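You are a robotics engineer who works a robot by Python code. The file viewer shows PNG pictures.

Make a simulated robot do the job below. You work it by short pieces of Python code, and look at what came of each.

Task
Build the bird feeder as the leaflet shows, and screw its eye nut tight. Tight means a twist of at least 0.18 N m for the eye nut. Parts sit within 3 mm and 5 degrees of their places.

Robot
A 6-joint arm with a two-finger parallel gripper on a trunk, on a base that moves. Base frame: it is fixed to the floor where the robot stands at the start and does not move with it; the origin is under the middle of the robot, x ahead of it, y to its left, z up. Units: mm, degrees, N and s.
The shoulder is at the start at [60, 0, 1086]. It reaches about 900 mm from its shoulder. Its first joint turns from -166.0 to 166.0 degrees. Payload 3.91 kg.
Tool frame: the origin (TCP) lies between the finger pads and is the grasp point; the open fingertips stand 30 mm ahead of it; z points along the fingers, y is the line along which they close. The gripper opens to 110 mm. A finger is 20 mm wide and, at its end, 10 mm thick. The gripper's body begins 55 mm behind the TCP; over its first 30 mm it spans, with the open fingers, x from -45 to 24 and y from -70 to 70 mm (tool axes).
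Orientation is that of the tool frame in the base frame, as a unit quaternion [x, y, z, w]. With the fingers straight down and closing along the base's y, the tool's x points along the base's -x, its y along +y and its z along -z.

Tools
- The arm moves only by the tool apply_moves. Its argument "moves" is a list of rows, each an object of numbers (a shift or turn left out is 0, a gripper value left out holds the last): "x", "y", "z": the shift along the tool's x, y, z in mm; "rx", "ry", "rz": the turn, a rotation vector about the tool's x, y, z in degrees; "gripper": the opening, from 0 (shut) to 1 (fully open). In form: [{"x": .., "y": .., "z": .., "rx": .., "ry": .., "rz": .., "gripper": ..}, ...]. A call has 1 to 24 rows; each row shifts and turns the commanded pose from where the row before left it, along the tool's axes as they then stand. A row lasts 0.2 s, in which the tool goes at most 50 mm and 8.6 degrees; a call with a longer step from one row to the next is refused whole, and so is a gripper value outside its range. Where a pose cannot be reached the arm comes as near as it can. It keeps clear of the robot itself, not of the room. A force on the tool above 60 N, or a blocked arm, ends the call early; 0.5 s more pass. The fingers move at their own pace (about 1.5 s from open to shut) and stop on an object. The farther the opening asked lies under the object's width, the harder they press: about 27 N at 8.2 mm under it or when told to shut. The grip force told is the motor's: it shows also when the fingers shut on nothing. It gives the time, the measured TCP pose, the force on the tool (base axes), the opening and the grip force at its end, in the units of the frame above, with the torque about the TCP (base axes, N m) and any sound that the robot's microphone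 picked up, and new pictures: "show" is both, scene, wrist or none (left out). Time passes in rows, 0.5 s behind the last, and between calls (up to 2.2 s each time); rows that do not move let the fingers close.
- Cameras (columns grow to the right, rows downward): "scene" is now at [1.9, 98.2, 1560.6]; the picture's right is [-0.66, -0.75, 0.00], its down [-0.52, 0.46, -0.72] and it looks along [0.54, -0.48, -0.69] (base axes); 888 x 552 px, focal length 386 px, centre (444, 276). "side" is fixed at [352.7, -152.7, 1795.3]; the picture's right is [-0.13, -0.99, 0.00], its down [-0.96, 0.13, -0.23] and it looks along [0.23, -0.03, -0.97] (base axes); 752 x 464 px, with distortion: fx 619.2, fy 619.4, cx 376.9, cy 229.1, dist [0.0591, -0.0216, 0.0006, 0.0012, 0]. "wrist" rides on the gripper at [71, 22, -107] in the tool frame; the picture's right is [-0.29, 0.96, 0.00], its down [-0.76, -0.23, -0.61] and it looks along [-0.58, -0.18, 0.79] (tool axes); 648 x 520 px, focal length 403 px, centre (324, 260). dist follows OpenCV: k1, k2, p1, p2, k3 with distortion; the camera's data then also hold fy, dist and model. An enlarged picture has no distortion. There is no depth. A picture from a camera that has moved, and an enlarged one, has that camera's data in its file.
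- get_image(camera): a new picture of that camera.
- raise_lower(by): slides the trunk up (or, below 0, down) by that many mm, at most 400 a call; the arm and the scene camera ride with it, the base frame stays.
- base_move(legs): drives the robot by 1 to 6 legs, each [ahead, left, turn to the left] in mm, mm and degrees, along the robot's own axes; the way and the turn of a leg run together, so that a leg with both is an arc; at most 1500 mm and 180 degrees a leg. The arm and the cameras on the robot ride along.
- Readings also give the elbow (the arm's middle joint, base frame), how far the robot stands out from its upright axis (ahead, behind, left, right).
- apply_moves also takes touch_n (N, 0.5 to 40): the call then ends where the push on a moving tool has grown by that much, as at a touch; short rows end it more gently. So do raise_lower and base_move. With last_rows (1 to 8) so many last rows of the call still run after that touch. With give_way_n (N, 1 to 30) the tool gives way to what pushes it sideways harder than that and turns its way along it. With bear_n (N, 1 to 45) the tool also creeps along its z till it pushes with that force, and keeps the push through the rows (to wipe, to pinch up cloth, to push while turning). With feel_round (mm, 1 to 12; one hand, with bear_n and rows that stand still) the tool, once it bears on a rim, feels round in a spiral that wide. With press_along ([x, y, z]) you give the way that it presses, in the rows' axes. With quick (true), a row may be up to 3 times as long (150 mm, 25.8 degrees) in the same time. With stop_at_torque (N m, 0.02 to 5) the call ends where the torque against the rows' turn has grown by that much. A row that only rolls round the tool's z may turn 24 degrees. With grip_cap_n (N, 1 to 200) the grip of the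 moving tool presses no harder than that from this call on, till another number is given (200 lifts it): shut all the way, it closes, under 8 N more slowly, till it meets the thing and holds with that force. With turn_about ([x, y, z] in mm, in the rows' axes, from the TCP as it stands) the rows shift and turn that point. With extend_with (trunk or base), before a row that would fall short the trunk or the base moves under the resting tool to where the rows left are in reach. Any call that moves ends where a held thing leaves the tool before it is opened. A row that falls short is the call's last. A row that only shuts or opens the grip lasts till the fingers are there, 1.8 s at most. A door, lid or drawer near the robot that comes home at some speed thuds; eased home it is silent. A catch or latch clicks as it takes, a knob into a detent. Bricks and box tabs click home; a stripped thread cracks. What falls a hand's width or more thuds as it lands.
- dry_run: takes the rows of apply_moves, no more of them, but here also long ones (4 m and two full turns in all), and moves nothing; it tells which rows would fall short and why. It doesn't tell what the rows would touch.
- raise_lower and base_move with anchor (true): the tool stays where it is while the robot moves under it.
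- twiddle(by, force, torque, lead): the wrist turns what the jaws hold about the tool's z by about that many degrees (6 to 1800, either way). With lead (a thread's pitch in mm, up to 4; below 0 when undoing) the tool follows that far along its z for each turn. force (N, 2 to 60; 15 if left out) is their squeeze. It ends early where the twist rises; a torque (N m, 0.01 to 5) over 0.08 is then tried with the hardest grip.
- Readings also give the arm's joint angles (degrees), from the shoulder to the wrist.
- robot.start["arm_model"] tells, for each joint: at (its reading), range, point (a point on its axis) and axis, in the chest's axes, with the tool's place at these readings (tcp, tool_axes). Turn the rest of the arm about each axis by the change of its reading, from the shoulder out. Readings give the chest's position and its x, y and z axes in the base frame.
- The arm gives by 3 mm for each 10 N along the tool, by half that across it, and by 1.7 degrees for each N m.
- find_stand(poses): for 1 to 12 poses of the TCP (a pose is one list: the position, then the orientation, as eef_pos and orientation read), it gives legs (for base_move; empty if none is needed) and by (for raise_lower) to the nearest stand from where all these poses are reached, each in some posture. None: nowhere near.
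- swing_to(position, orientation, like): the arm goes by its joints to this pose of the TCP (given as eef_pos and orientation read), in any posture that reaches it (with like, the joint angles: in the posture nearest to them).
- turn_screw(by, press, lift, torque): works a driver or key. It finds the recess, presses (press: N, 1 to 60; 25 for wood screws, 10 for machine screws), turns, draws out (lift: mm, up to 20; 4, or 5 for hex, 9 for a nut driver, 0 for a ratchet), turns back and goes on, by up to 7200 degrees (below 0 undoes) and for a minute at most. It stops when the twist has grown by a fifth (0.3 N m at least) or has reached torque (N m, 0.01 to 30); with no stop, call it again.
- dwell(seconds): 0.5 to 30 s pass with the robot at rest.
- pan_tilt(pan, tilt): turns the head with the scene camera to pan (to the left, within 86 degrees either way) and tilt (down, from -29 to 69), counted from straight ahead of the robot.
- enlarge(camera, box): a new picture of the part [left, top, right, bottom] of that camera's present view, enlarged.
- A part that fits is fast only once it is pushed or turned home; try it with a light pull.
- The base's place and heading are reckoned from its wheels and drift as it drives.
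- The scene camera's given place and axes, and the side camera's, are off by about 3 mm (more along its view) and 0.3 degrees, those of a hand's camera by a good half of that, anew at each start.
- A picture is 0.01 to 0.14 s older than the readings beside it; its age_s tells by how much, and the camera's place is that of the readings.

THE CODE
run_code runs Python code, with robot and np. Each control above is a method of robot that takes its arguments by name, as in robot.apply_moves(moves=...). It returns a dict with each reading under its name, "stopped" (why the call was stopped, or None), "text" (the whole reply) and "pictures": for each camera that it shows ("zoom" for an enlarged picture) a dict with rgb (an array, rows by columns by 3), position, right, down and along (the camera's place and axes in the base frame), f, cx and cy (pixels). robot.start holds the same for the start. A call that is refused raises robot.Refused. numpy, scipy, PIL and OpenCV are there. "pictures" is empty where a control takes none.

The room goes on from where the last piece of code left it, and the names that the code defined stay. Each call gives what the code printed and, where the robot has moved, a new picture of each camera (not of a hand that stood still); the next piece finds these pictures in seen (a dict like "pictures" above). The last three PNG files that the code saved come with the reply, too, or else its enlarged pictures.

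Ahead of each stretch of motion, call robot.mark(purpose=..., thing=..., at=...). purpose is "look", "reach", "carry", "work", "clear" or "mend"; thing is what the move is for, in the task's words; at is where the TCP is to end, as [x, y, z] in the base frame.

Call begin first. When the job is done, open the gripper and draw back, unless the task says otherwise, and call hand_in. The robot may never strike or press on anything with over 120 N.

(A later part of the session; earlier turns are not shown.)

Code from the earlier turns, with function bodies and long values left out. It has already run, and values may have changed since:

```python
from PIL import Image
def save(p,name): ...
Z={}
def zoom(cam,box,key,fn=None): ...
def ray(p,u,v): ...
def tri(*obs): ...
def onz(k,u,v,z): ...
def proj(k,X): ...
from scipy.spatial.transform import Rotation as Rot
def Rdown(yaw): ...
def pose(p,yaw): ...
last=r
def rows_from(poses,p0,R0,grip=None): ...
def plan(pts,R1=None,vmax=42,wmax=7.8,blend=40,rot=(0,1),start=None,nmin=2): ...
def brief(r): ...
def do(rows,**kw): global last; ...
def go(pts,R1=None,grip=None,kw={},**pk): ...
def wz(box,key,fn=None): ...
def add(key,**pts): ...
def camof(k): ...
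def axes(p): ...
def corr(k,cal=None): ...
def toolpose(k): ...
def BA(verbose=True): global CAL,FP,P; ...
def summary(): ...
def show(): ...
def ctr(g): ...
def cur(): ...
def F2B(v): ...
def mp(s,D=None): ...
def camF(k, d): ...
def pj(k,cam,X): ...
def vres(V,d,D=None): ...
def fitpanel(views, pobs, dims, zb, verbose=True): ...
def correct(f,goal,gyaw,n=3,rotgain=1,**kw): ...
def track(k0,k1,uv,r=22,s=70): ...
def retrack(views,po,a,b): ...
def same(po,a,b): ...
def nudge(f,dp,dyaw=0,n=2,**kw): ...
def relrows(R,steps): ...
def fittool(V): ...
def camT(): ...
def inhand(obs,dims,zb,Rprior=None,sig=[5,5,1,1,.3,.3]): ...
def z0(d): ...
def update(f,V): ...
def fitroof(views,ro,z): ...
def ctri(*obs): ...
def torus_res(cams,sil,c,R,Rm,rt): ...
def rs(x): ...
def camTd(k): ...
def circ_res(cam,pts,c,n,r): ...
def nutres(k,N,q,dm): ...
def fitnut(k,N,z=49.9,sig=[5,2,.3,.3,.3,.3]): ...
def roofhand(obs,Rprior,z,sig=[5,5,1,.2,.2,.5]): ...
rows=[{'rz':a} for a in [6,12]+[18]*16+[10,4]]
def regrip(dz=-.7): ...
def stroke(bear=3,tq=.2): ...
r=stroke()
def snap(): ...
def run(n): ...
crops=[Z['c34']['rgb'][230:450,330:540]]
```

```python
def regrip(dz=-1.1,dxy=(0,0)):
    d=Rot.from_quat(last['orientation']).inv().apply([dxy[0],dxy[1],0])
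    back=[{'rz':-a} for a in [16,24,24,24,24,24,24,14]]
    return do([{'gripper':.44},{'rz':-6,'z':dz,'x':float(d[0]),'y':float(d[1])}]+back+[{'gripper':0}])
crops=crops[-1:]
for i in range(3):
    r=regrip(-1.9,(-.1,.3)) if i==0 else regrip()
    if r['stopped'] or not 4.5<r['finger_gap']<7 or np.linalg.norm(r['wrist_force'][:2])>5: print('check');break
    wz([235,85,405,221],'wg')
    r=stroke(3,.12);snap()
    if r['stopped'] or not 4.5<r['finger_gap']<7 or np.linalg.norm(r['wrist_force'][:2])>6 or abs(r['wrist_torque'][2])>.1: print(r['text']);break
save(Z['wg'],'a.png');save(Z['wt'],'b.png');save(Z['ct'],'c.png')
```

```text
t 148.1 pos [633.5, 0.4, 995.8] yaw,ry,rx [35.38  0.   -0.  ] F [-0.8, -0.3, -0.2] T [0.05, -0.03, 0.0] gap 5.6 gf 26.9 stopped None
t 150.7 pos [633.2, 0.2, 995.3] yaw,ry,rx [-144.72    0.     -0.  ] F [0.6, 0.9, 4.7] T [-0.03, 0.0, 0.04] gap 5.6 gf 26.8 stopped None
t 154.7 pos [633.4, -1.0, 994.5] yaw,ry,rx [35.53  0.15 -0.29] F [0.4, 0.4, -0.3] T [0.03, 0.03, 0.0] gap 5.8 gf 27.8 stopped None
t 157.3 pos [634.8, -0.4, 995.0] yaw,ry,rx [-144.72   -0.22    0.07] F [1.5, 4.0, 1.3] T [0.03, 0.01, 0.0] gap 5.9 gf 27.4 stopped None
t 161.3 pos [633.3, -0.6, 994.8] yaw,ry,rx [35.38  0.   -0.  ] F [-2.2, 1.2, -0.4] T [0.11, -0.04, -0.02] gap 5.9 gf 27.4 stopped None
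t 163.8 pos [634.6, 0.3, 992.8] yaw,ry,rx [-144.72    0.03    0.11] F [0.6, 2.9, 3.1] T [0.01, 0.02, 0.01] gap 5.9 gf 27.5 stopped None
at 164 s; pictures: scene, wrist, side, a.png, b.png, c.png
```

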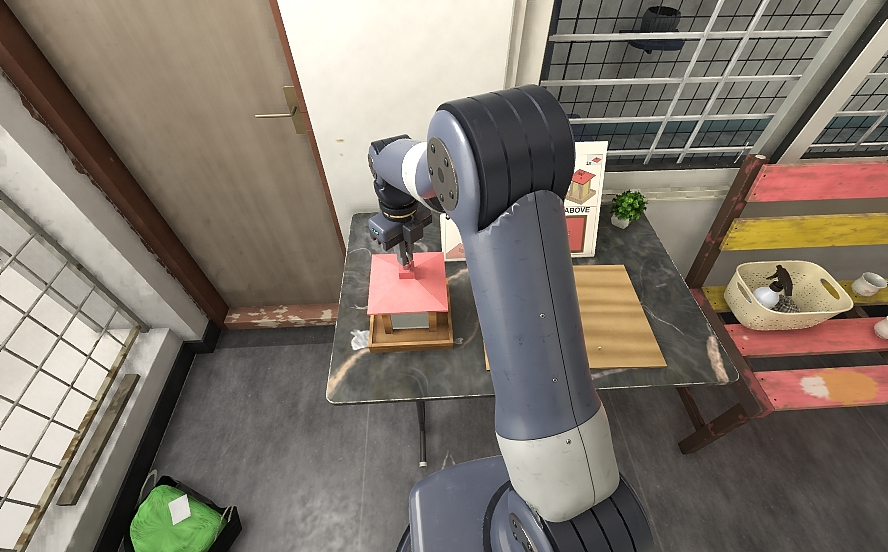

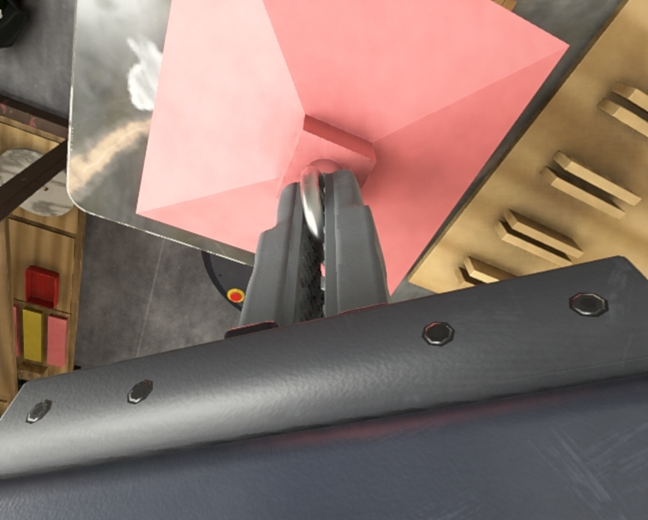

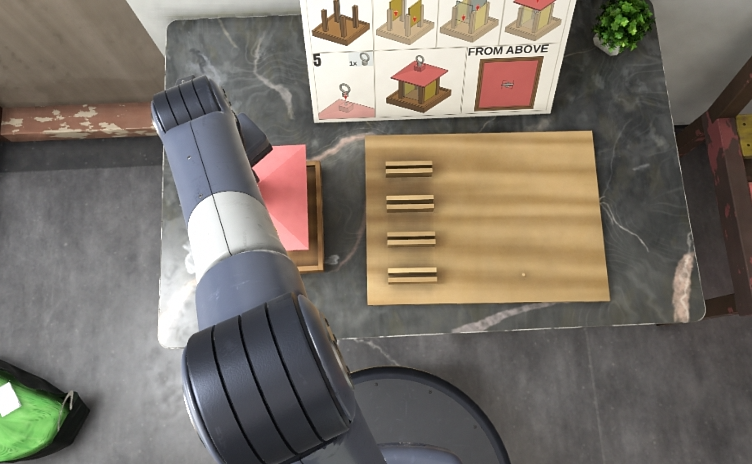

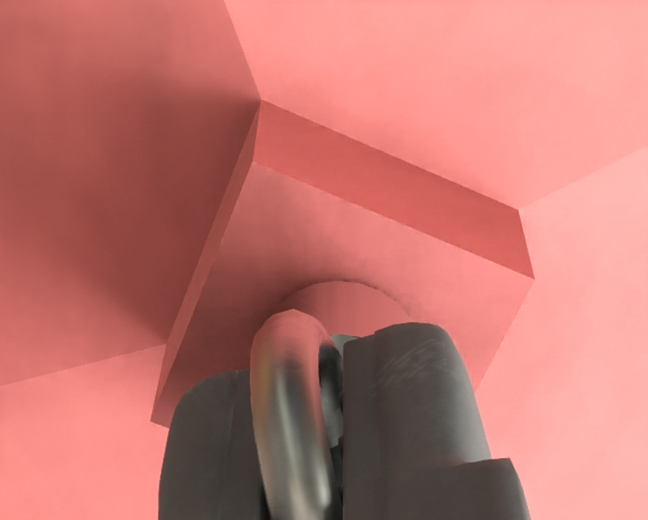

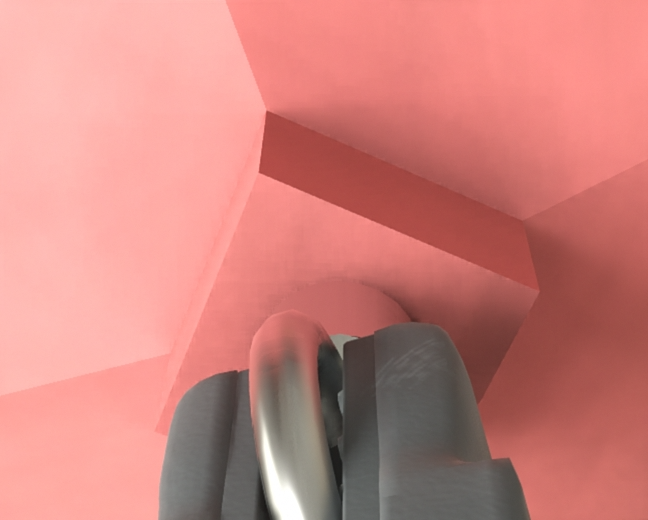

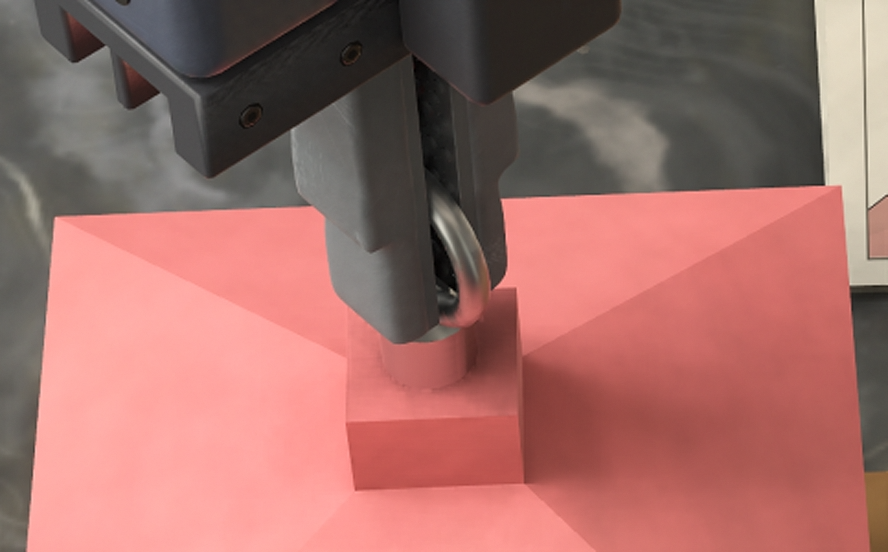

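```python
for i in range(3):
    r=regrip(-2.1,(0,.4)) if i==0 else regrip(-1.4)
    if r['stopped'] or not 4.5<r['finger_gap']<7 or np.linalg.norm(r['wrist_force'][:2])>5: print('check');break
    r=do([{'rz':a} for a in [5]+[8]*21+[5,2]],bear_n=4,stop_at_torque=.1);snap()
    if r['stopped'] or not 4.5<r['finger_gap']<7 or np.linalg.norm(r['wrist_force'][:2])>6 or abs(r['wrist_torque'][2])>.08: print(r['text']);break
save(Z['wt'],'b.png');save(Z['ct'],'c.png')
```

```text
t 167.8 pos [634.5, 0.2, 993.2] yaw,ry,rx [35.53  0.4  -0.25] F [-1.2, 0.3, -0.6] T [0.02, 0.02, -0.02] gap 5.9 gf 26.8 stopped None
t 169.9 pos [634.6, 0.0, 993.1] yaw,ry,rx [-11.02   0.24  -0.09] F [-3.0, 1.3, 1.3] T [0.1, -0.02, -0.09] gap 5.9 gf 26.7 stopped stopped in row 8: the torque grew by the amount asked; the commanded pose is now the measured one
time: 169.9
eef_pos: [634.6, 0.0, 993.1]
orientation: [0.096, 0.995, -0.001, -0.002]
wrist_force: [-3.0, 1.3, 1.3]
wrist_torque: [0.1, -0.02, -0.09]
finger_gap: 5.9
grasp_force: 26.7
joint angles: [-16.4, 42.9, 0.0, 73.0, 0.1, 64.4, 27.5]
elbow: [357.4, -85.9, 1368.5]
joints allow a turn about the tool's z of: [140.0, -200.0]
trunk travel left (down, up): [-526.0, 64.0]
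robot x, y, heading: [84.0, -149.4, 0.0]
stands out: [605.0, 296.0, 296.0, 296.0]
chest position: [81.7, -145.6, 1085.5]
chest axes: [[1.0, 0.002, -0.0007], [-0.002, 1.0, -0.0009], [0.0007, 0.0009, 1.0]]
head pan, tilt: [-7.9, 50.1]
stopped in row 8: the torque grew by the amount asked; the commanded pose is now the measured one
at 170 s; pictures: scene, wrist, side, b.png, c.png
```

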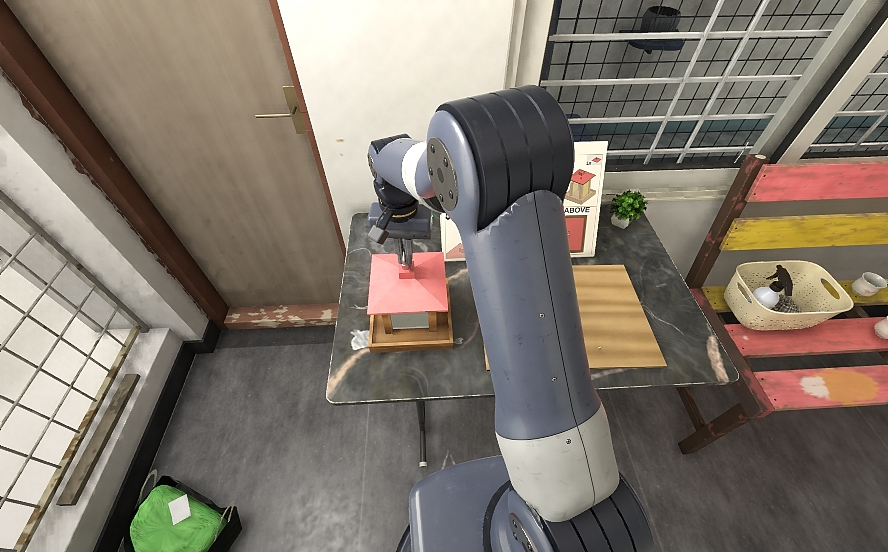

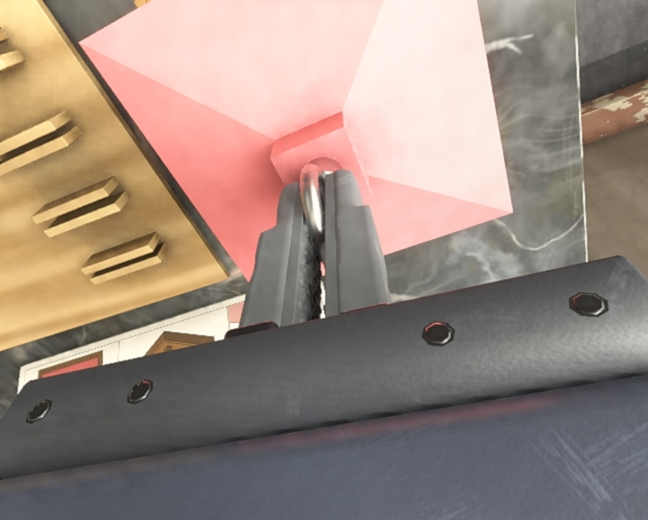

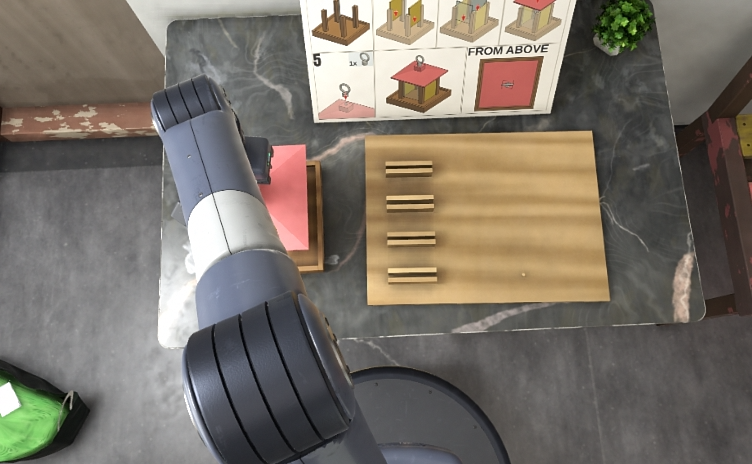

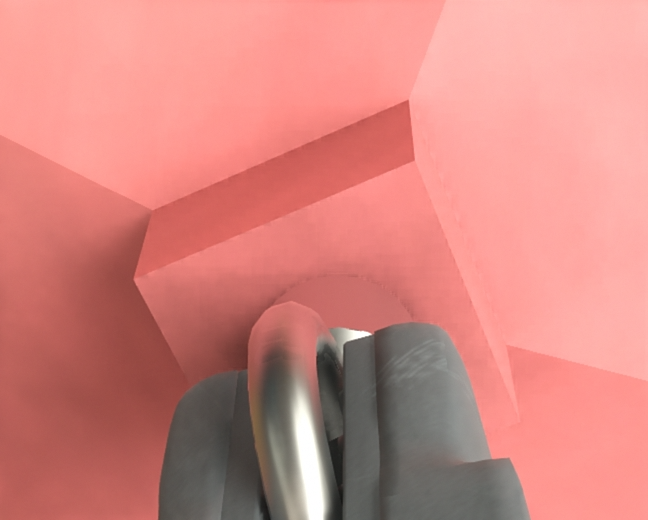

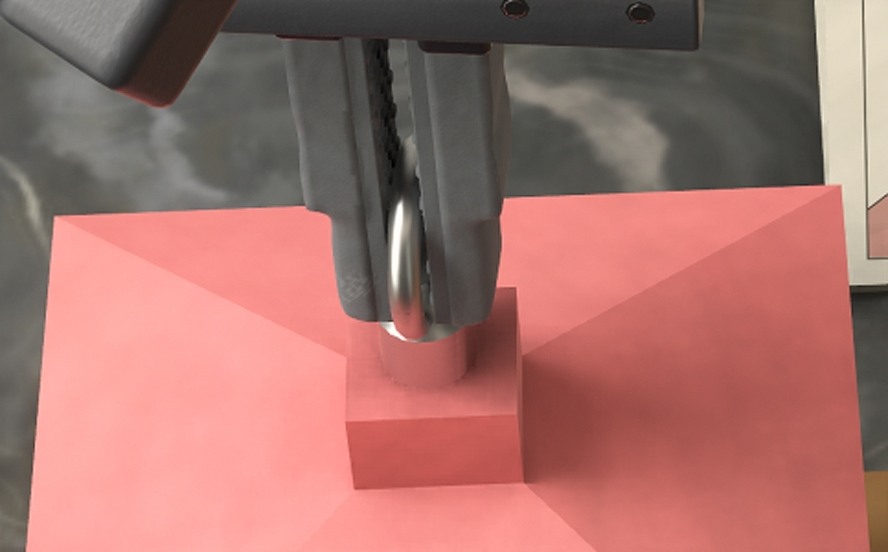

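```python
r=do([{'rz':1.5}]*4,bear_n=5,stop_at_torque=.42);snap()
save(Z['wt'],'b.png');save(Z['ct'],'c.png')
```

```text
t 170.9 pos [634.6, 0.0, 993.1] yaw,ry,rx [-15.98   0.34   0.05] F [-0.5, 0.2, 3.4] T [0.06, 0.04, 0.15] gap 5.9 gf 27.0 stopped None
at 171 s; pictures: scene, wrist, side, b.png, c.png
```

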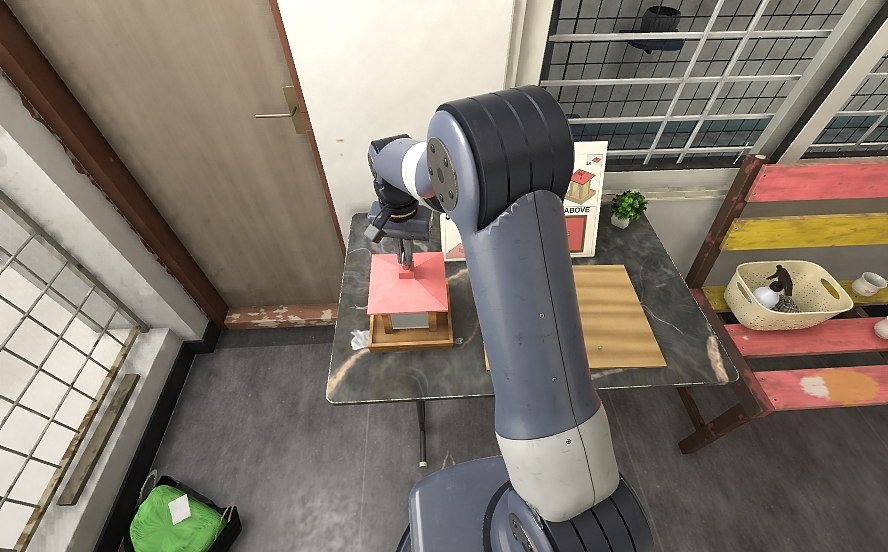

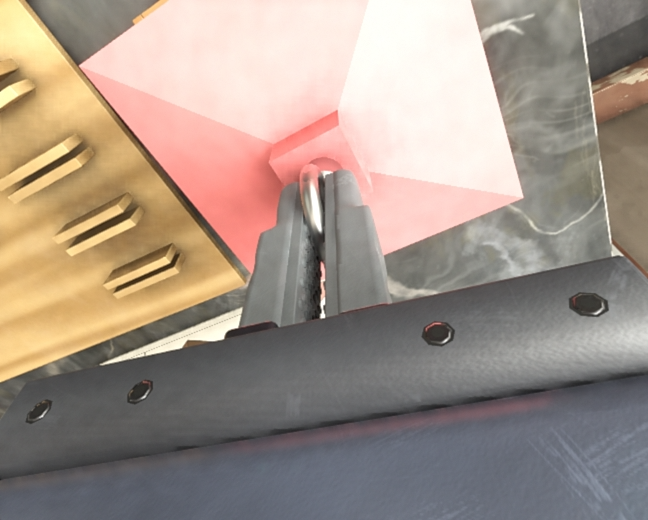

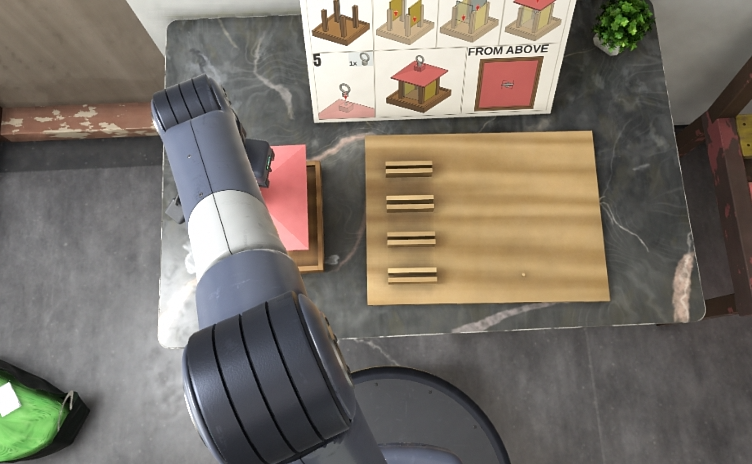

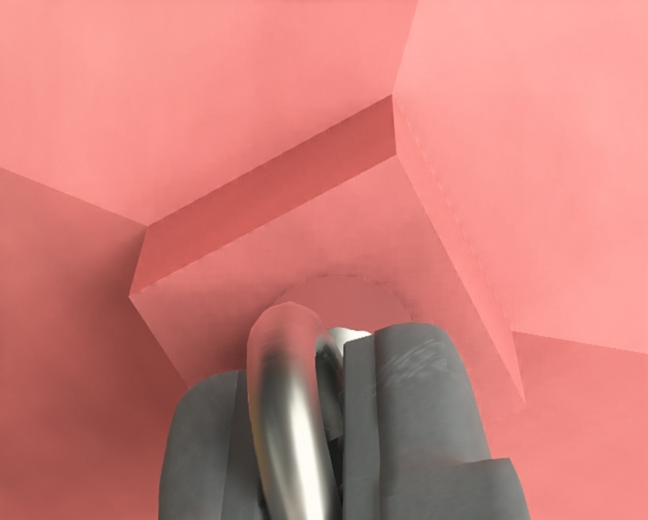

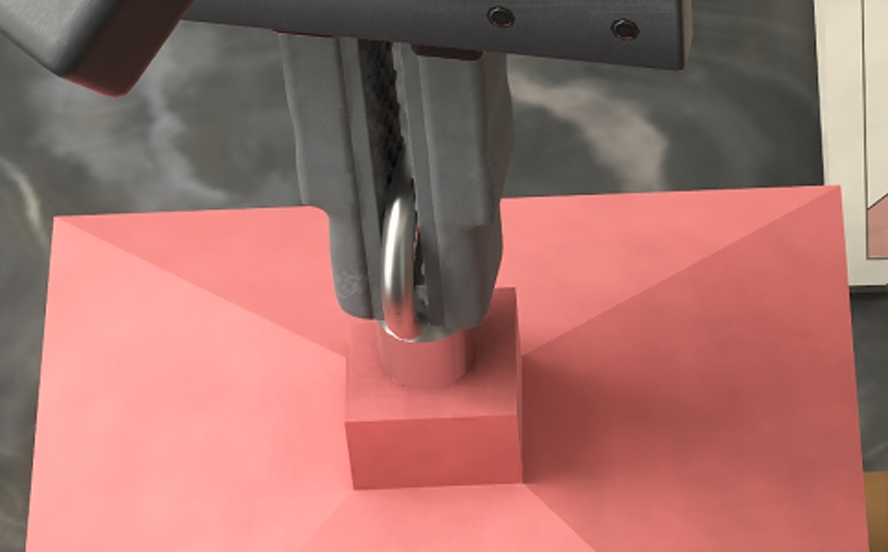

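```python
for i in range(4):
    r=do([{'rz':2}]*4,bear_n=5,stop_at_torque=.25)
    if r['stopped'] or r['wrist_torque'][2]>=.26 or r['finger_gap']>7: break
print(r['text']);snap()
save(Z['wt'],'b.png');save(Z['ct'],'c.png')
```

```text
t 172.1 pos [634.6, -0.1, 993.0] yaw,ry,rx [-24.01   0.31   0.18] F [-3.1, 0.6, 3.7] T [0.02, 0.09, 0.31] gap 5.9 gf 26.9 stopped None
time: 172.1
eef_pos: [634.6, -0.1, 993.0]
orientation: [0.208, 0.978, 0.001, -0.003]
wrist_force: [-3.1, 0.6, 3.7]
wrist_torque: [0.02, 0.09, 0.31]
finger_gap: 5.9
grasp_force: 26.9
joint angles: [-16.4, 42.9, 0.0, 73.0, 0.2, 64.3, 40.4]
elbow: [357.4, -85.9, 1368.5]
joints allow a turn about the tool's z of: [130.0, -210.0]
trunk travel left (down, up): [-526.0, 64.0]
robot x, y, heading: [84.0, -149.4, 0.0]
stands out: [605.0, 296.0, 296.0, 296.0]
chest position: [81.5, -145.6, 1085.6]
chest axes: [[1.0, 0.002, -0.0005], [-0.002, 1.0, -0.0008], [0.0005, 0.0008, 1.0]]
head pan, tilt: [-7.9, 50.1]
at 172 s; pictures: scene, wrist, side, b.png, c.png
```

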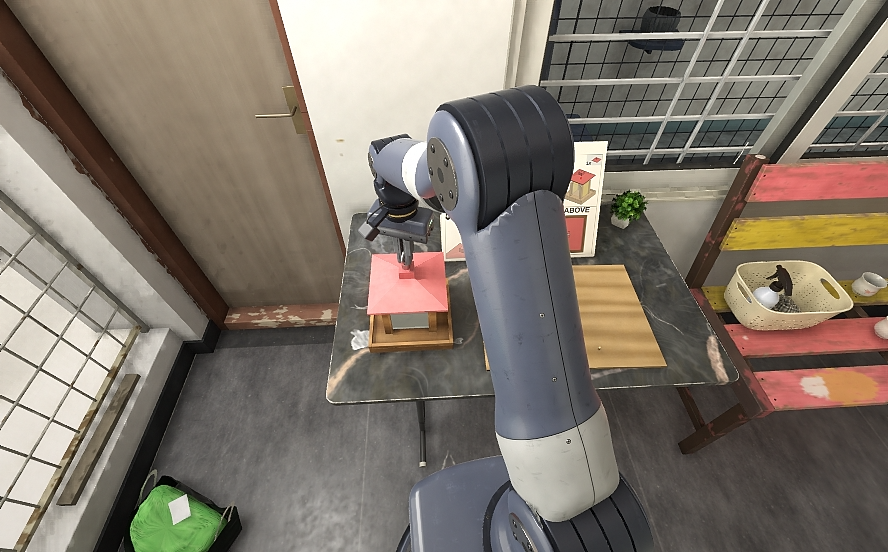

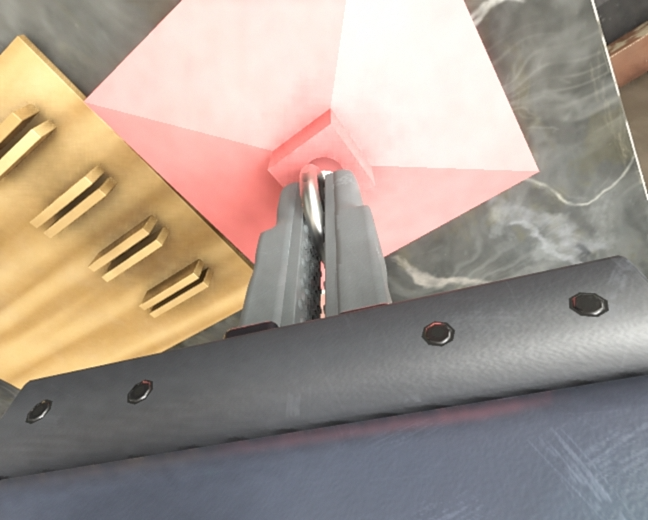

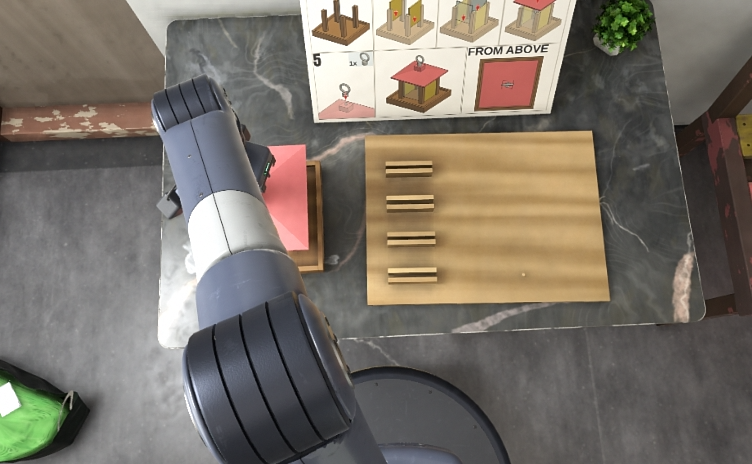

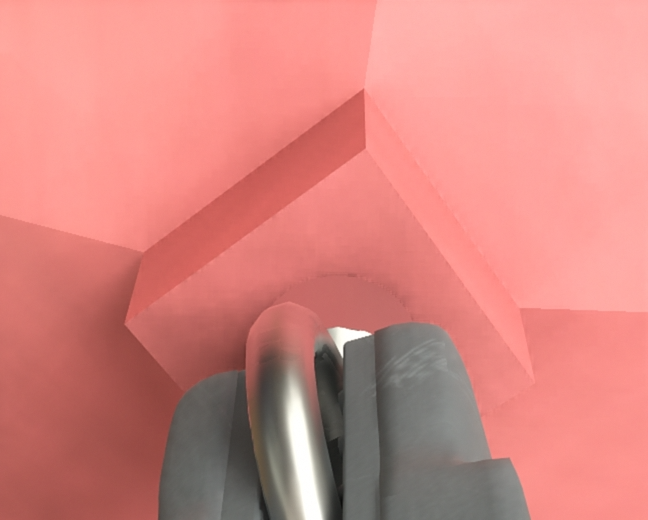

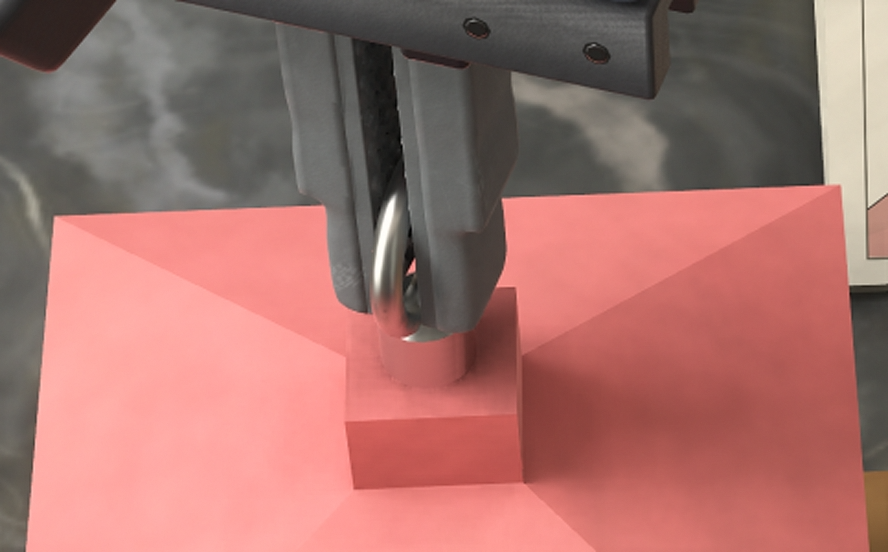

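```python
robot.mark(purpose='clear',thing='eye nut',at=[490,-210,1080])
do([{'gripper':.5}])
p0,R0=cur()
r=go([[p0[0],p0[1],1080],[490,-210,1080]],grip=1.0,blend=35,start=(p0,R0))
zoom('side',[185,135,335,285],'s40','b.png');zoom('scene',[355,240,465,355],'c40','c.png');zoom('scene',[375,235,440,285],'c40b','a.png');
```

```text
t 173.4 pos [634.4, 0.4, 993.9] yaw,ry,rx [-23.9    0.11   0.02] F [0.4, -0.3, 0.3] T [0.04, 0.0, 0.04] gap 54.5 gf 0.1 stopped None
t 176.5 pos [485.9, -208.8, 1077.7] yaw,ry,rx [-24.6    0.47  -0.01] F [-0.2, -0.6, 0.6] T [-0.01, -0.02, -0.03] gap 109.7 gf 0.1 stopped None
at 177 s; pictures: scene, wrist, side, b.png, c.png, a.png
```

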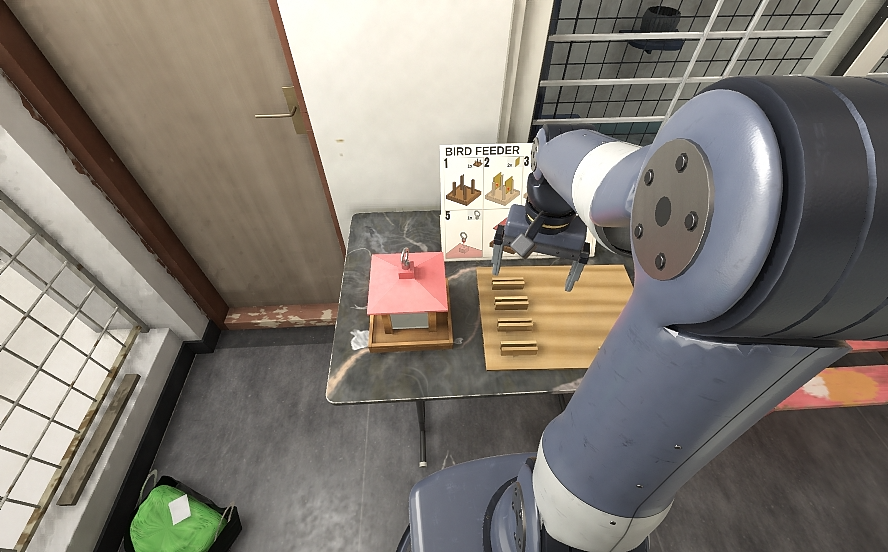

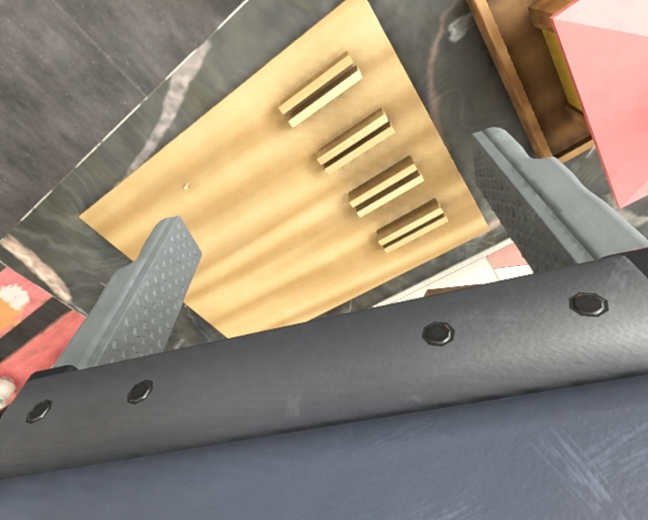

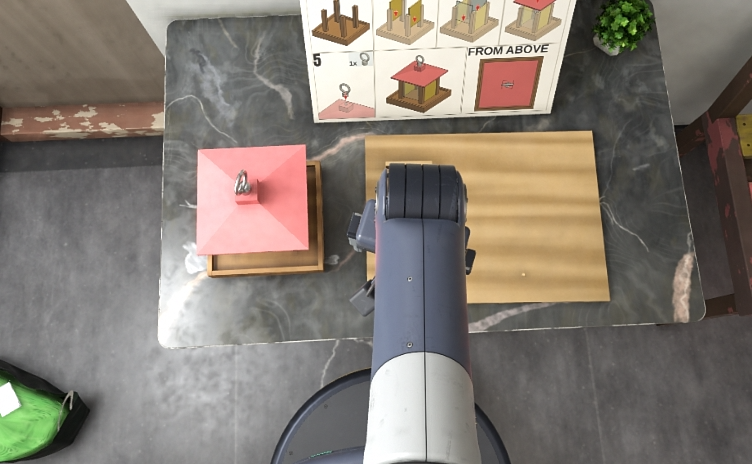

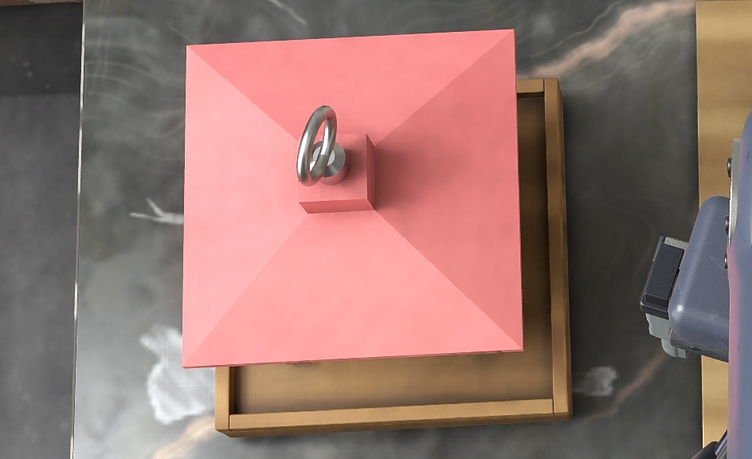

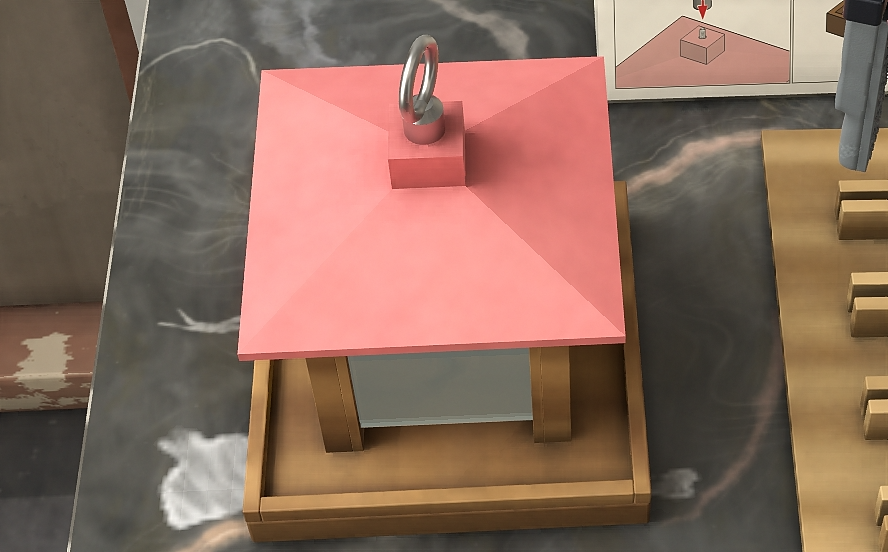

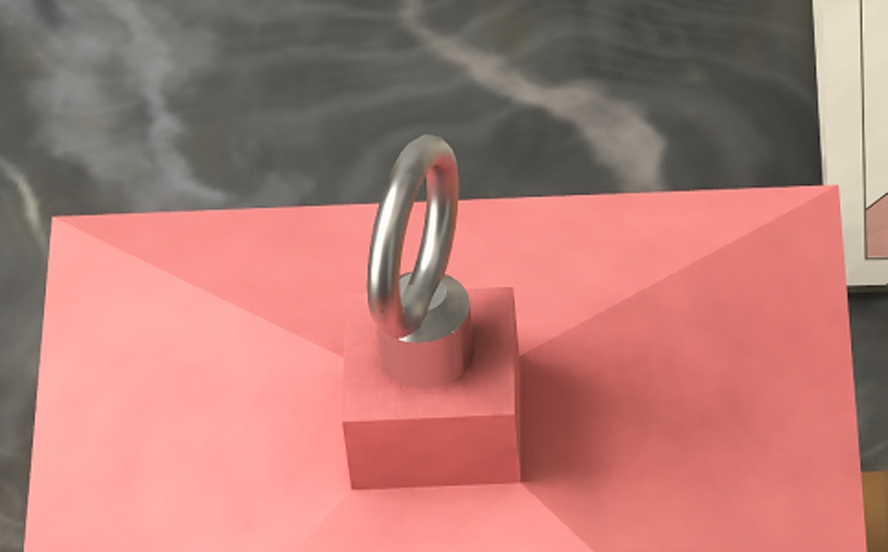

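Request:
hand_in()

```text
Handed in.
```

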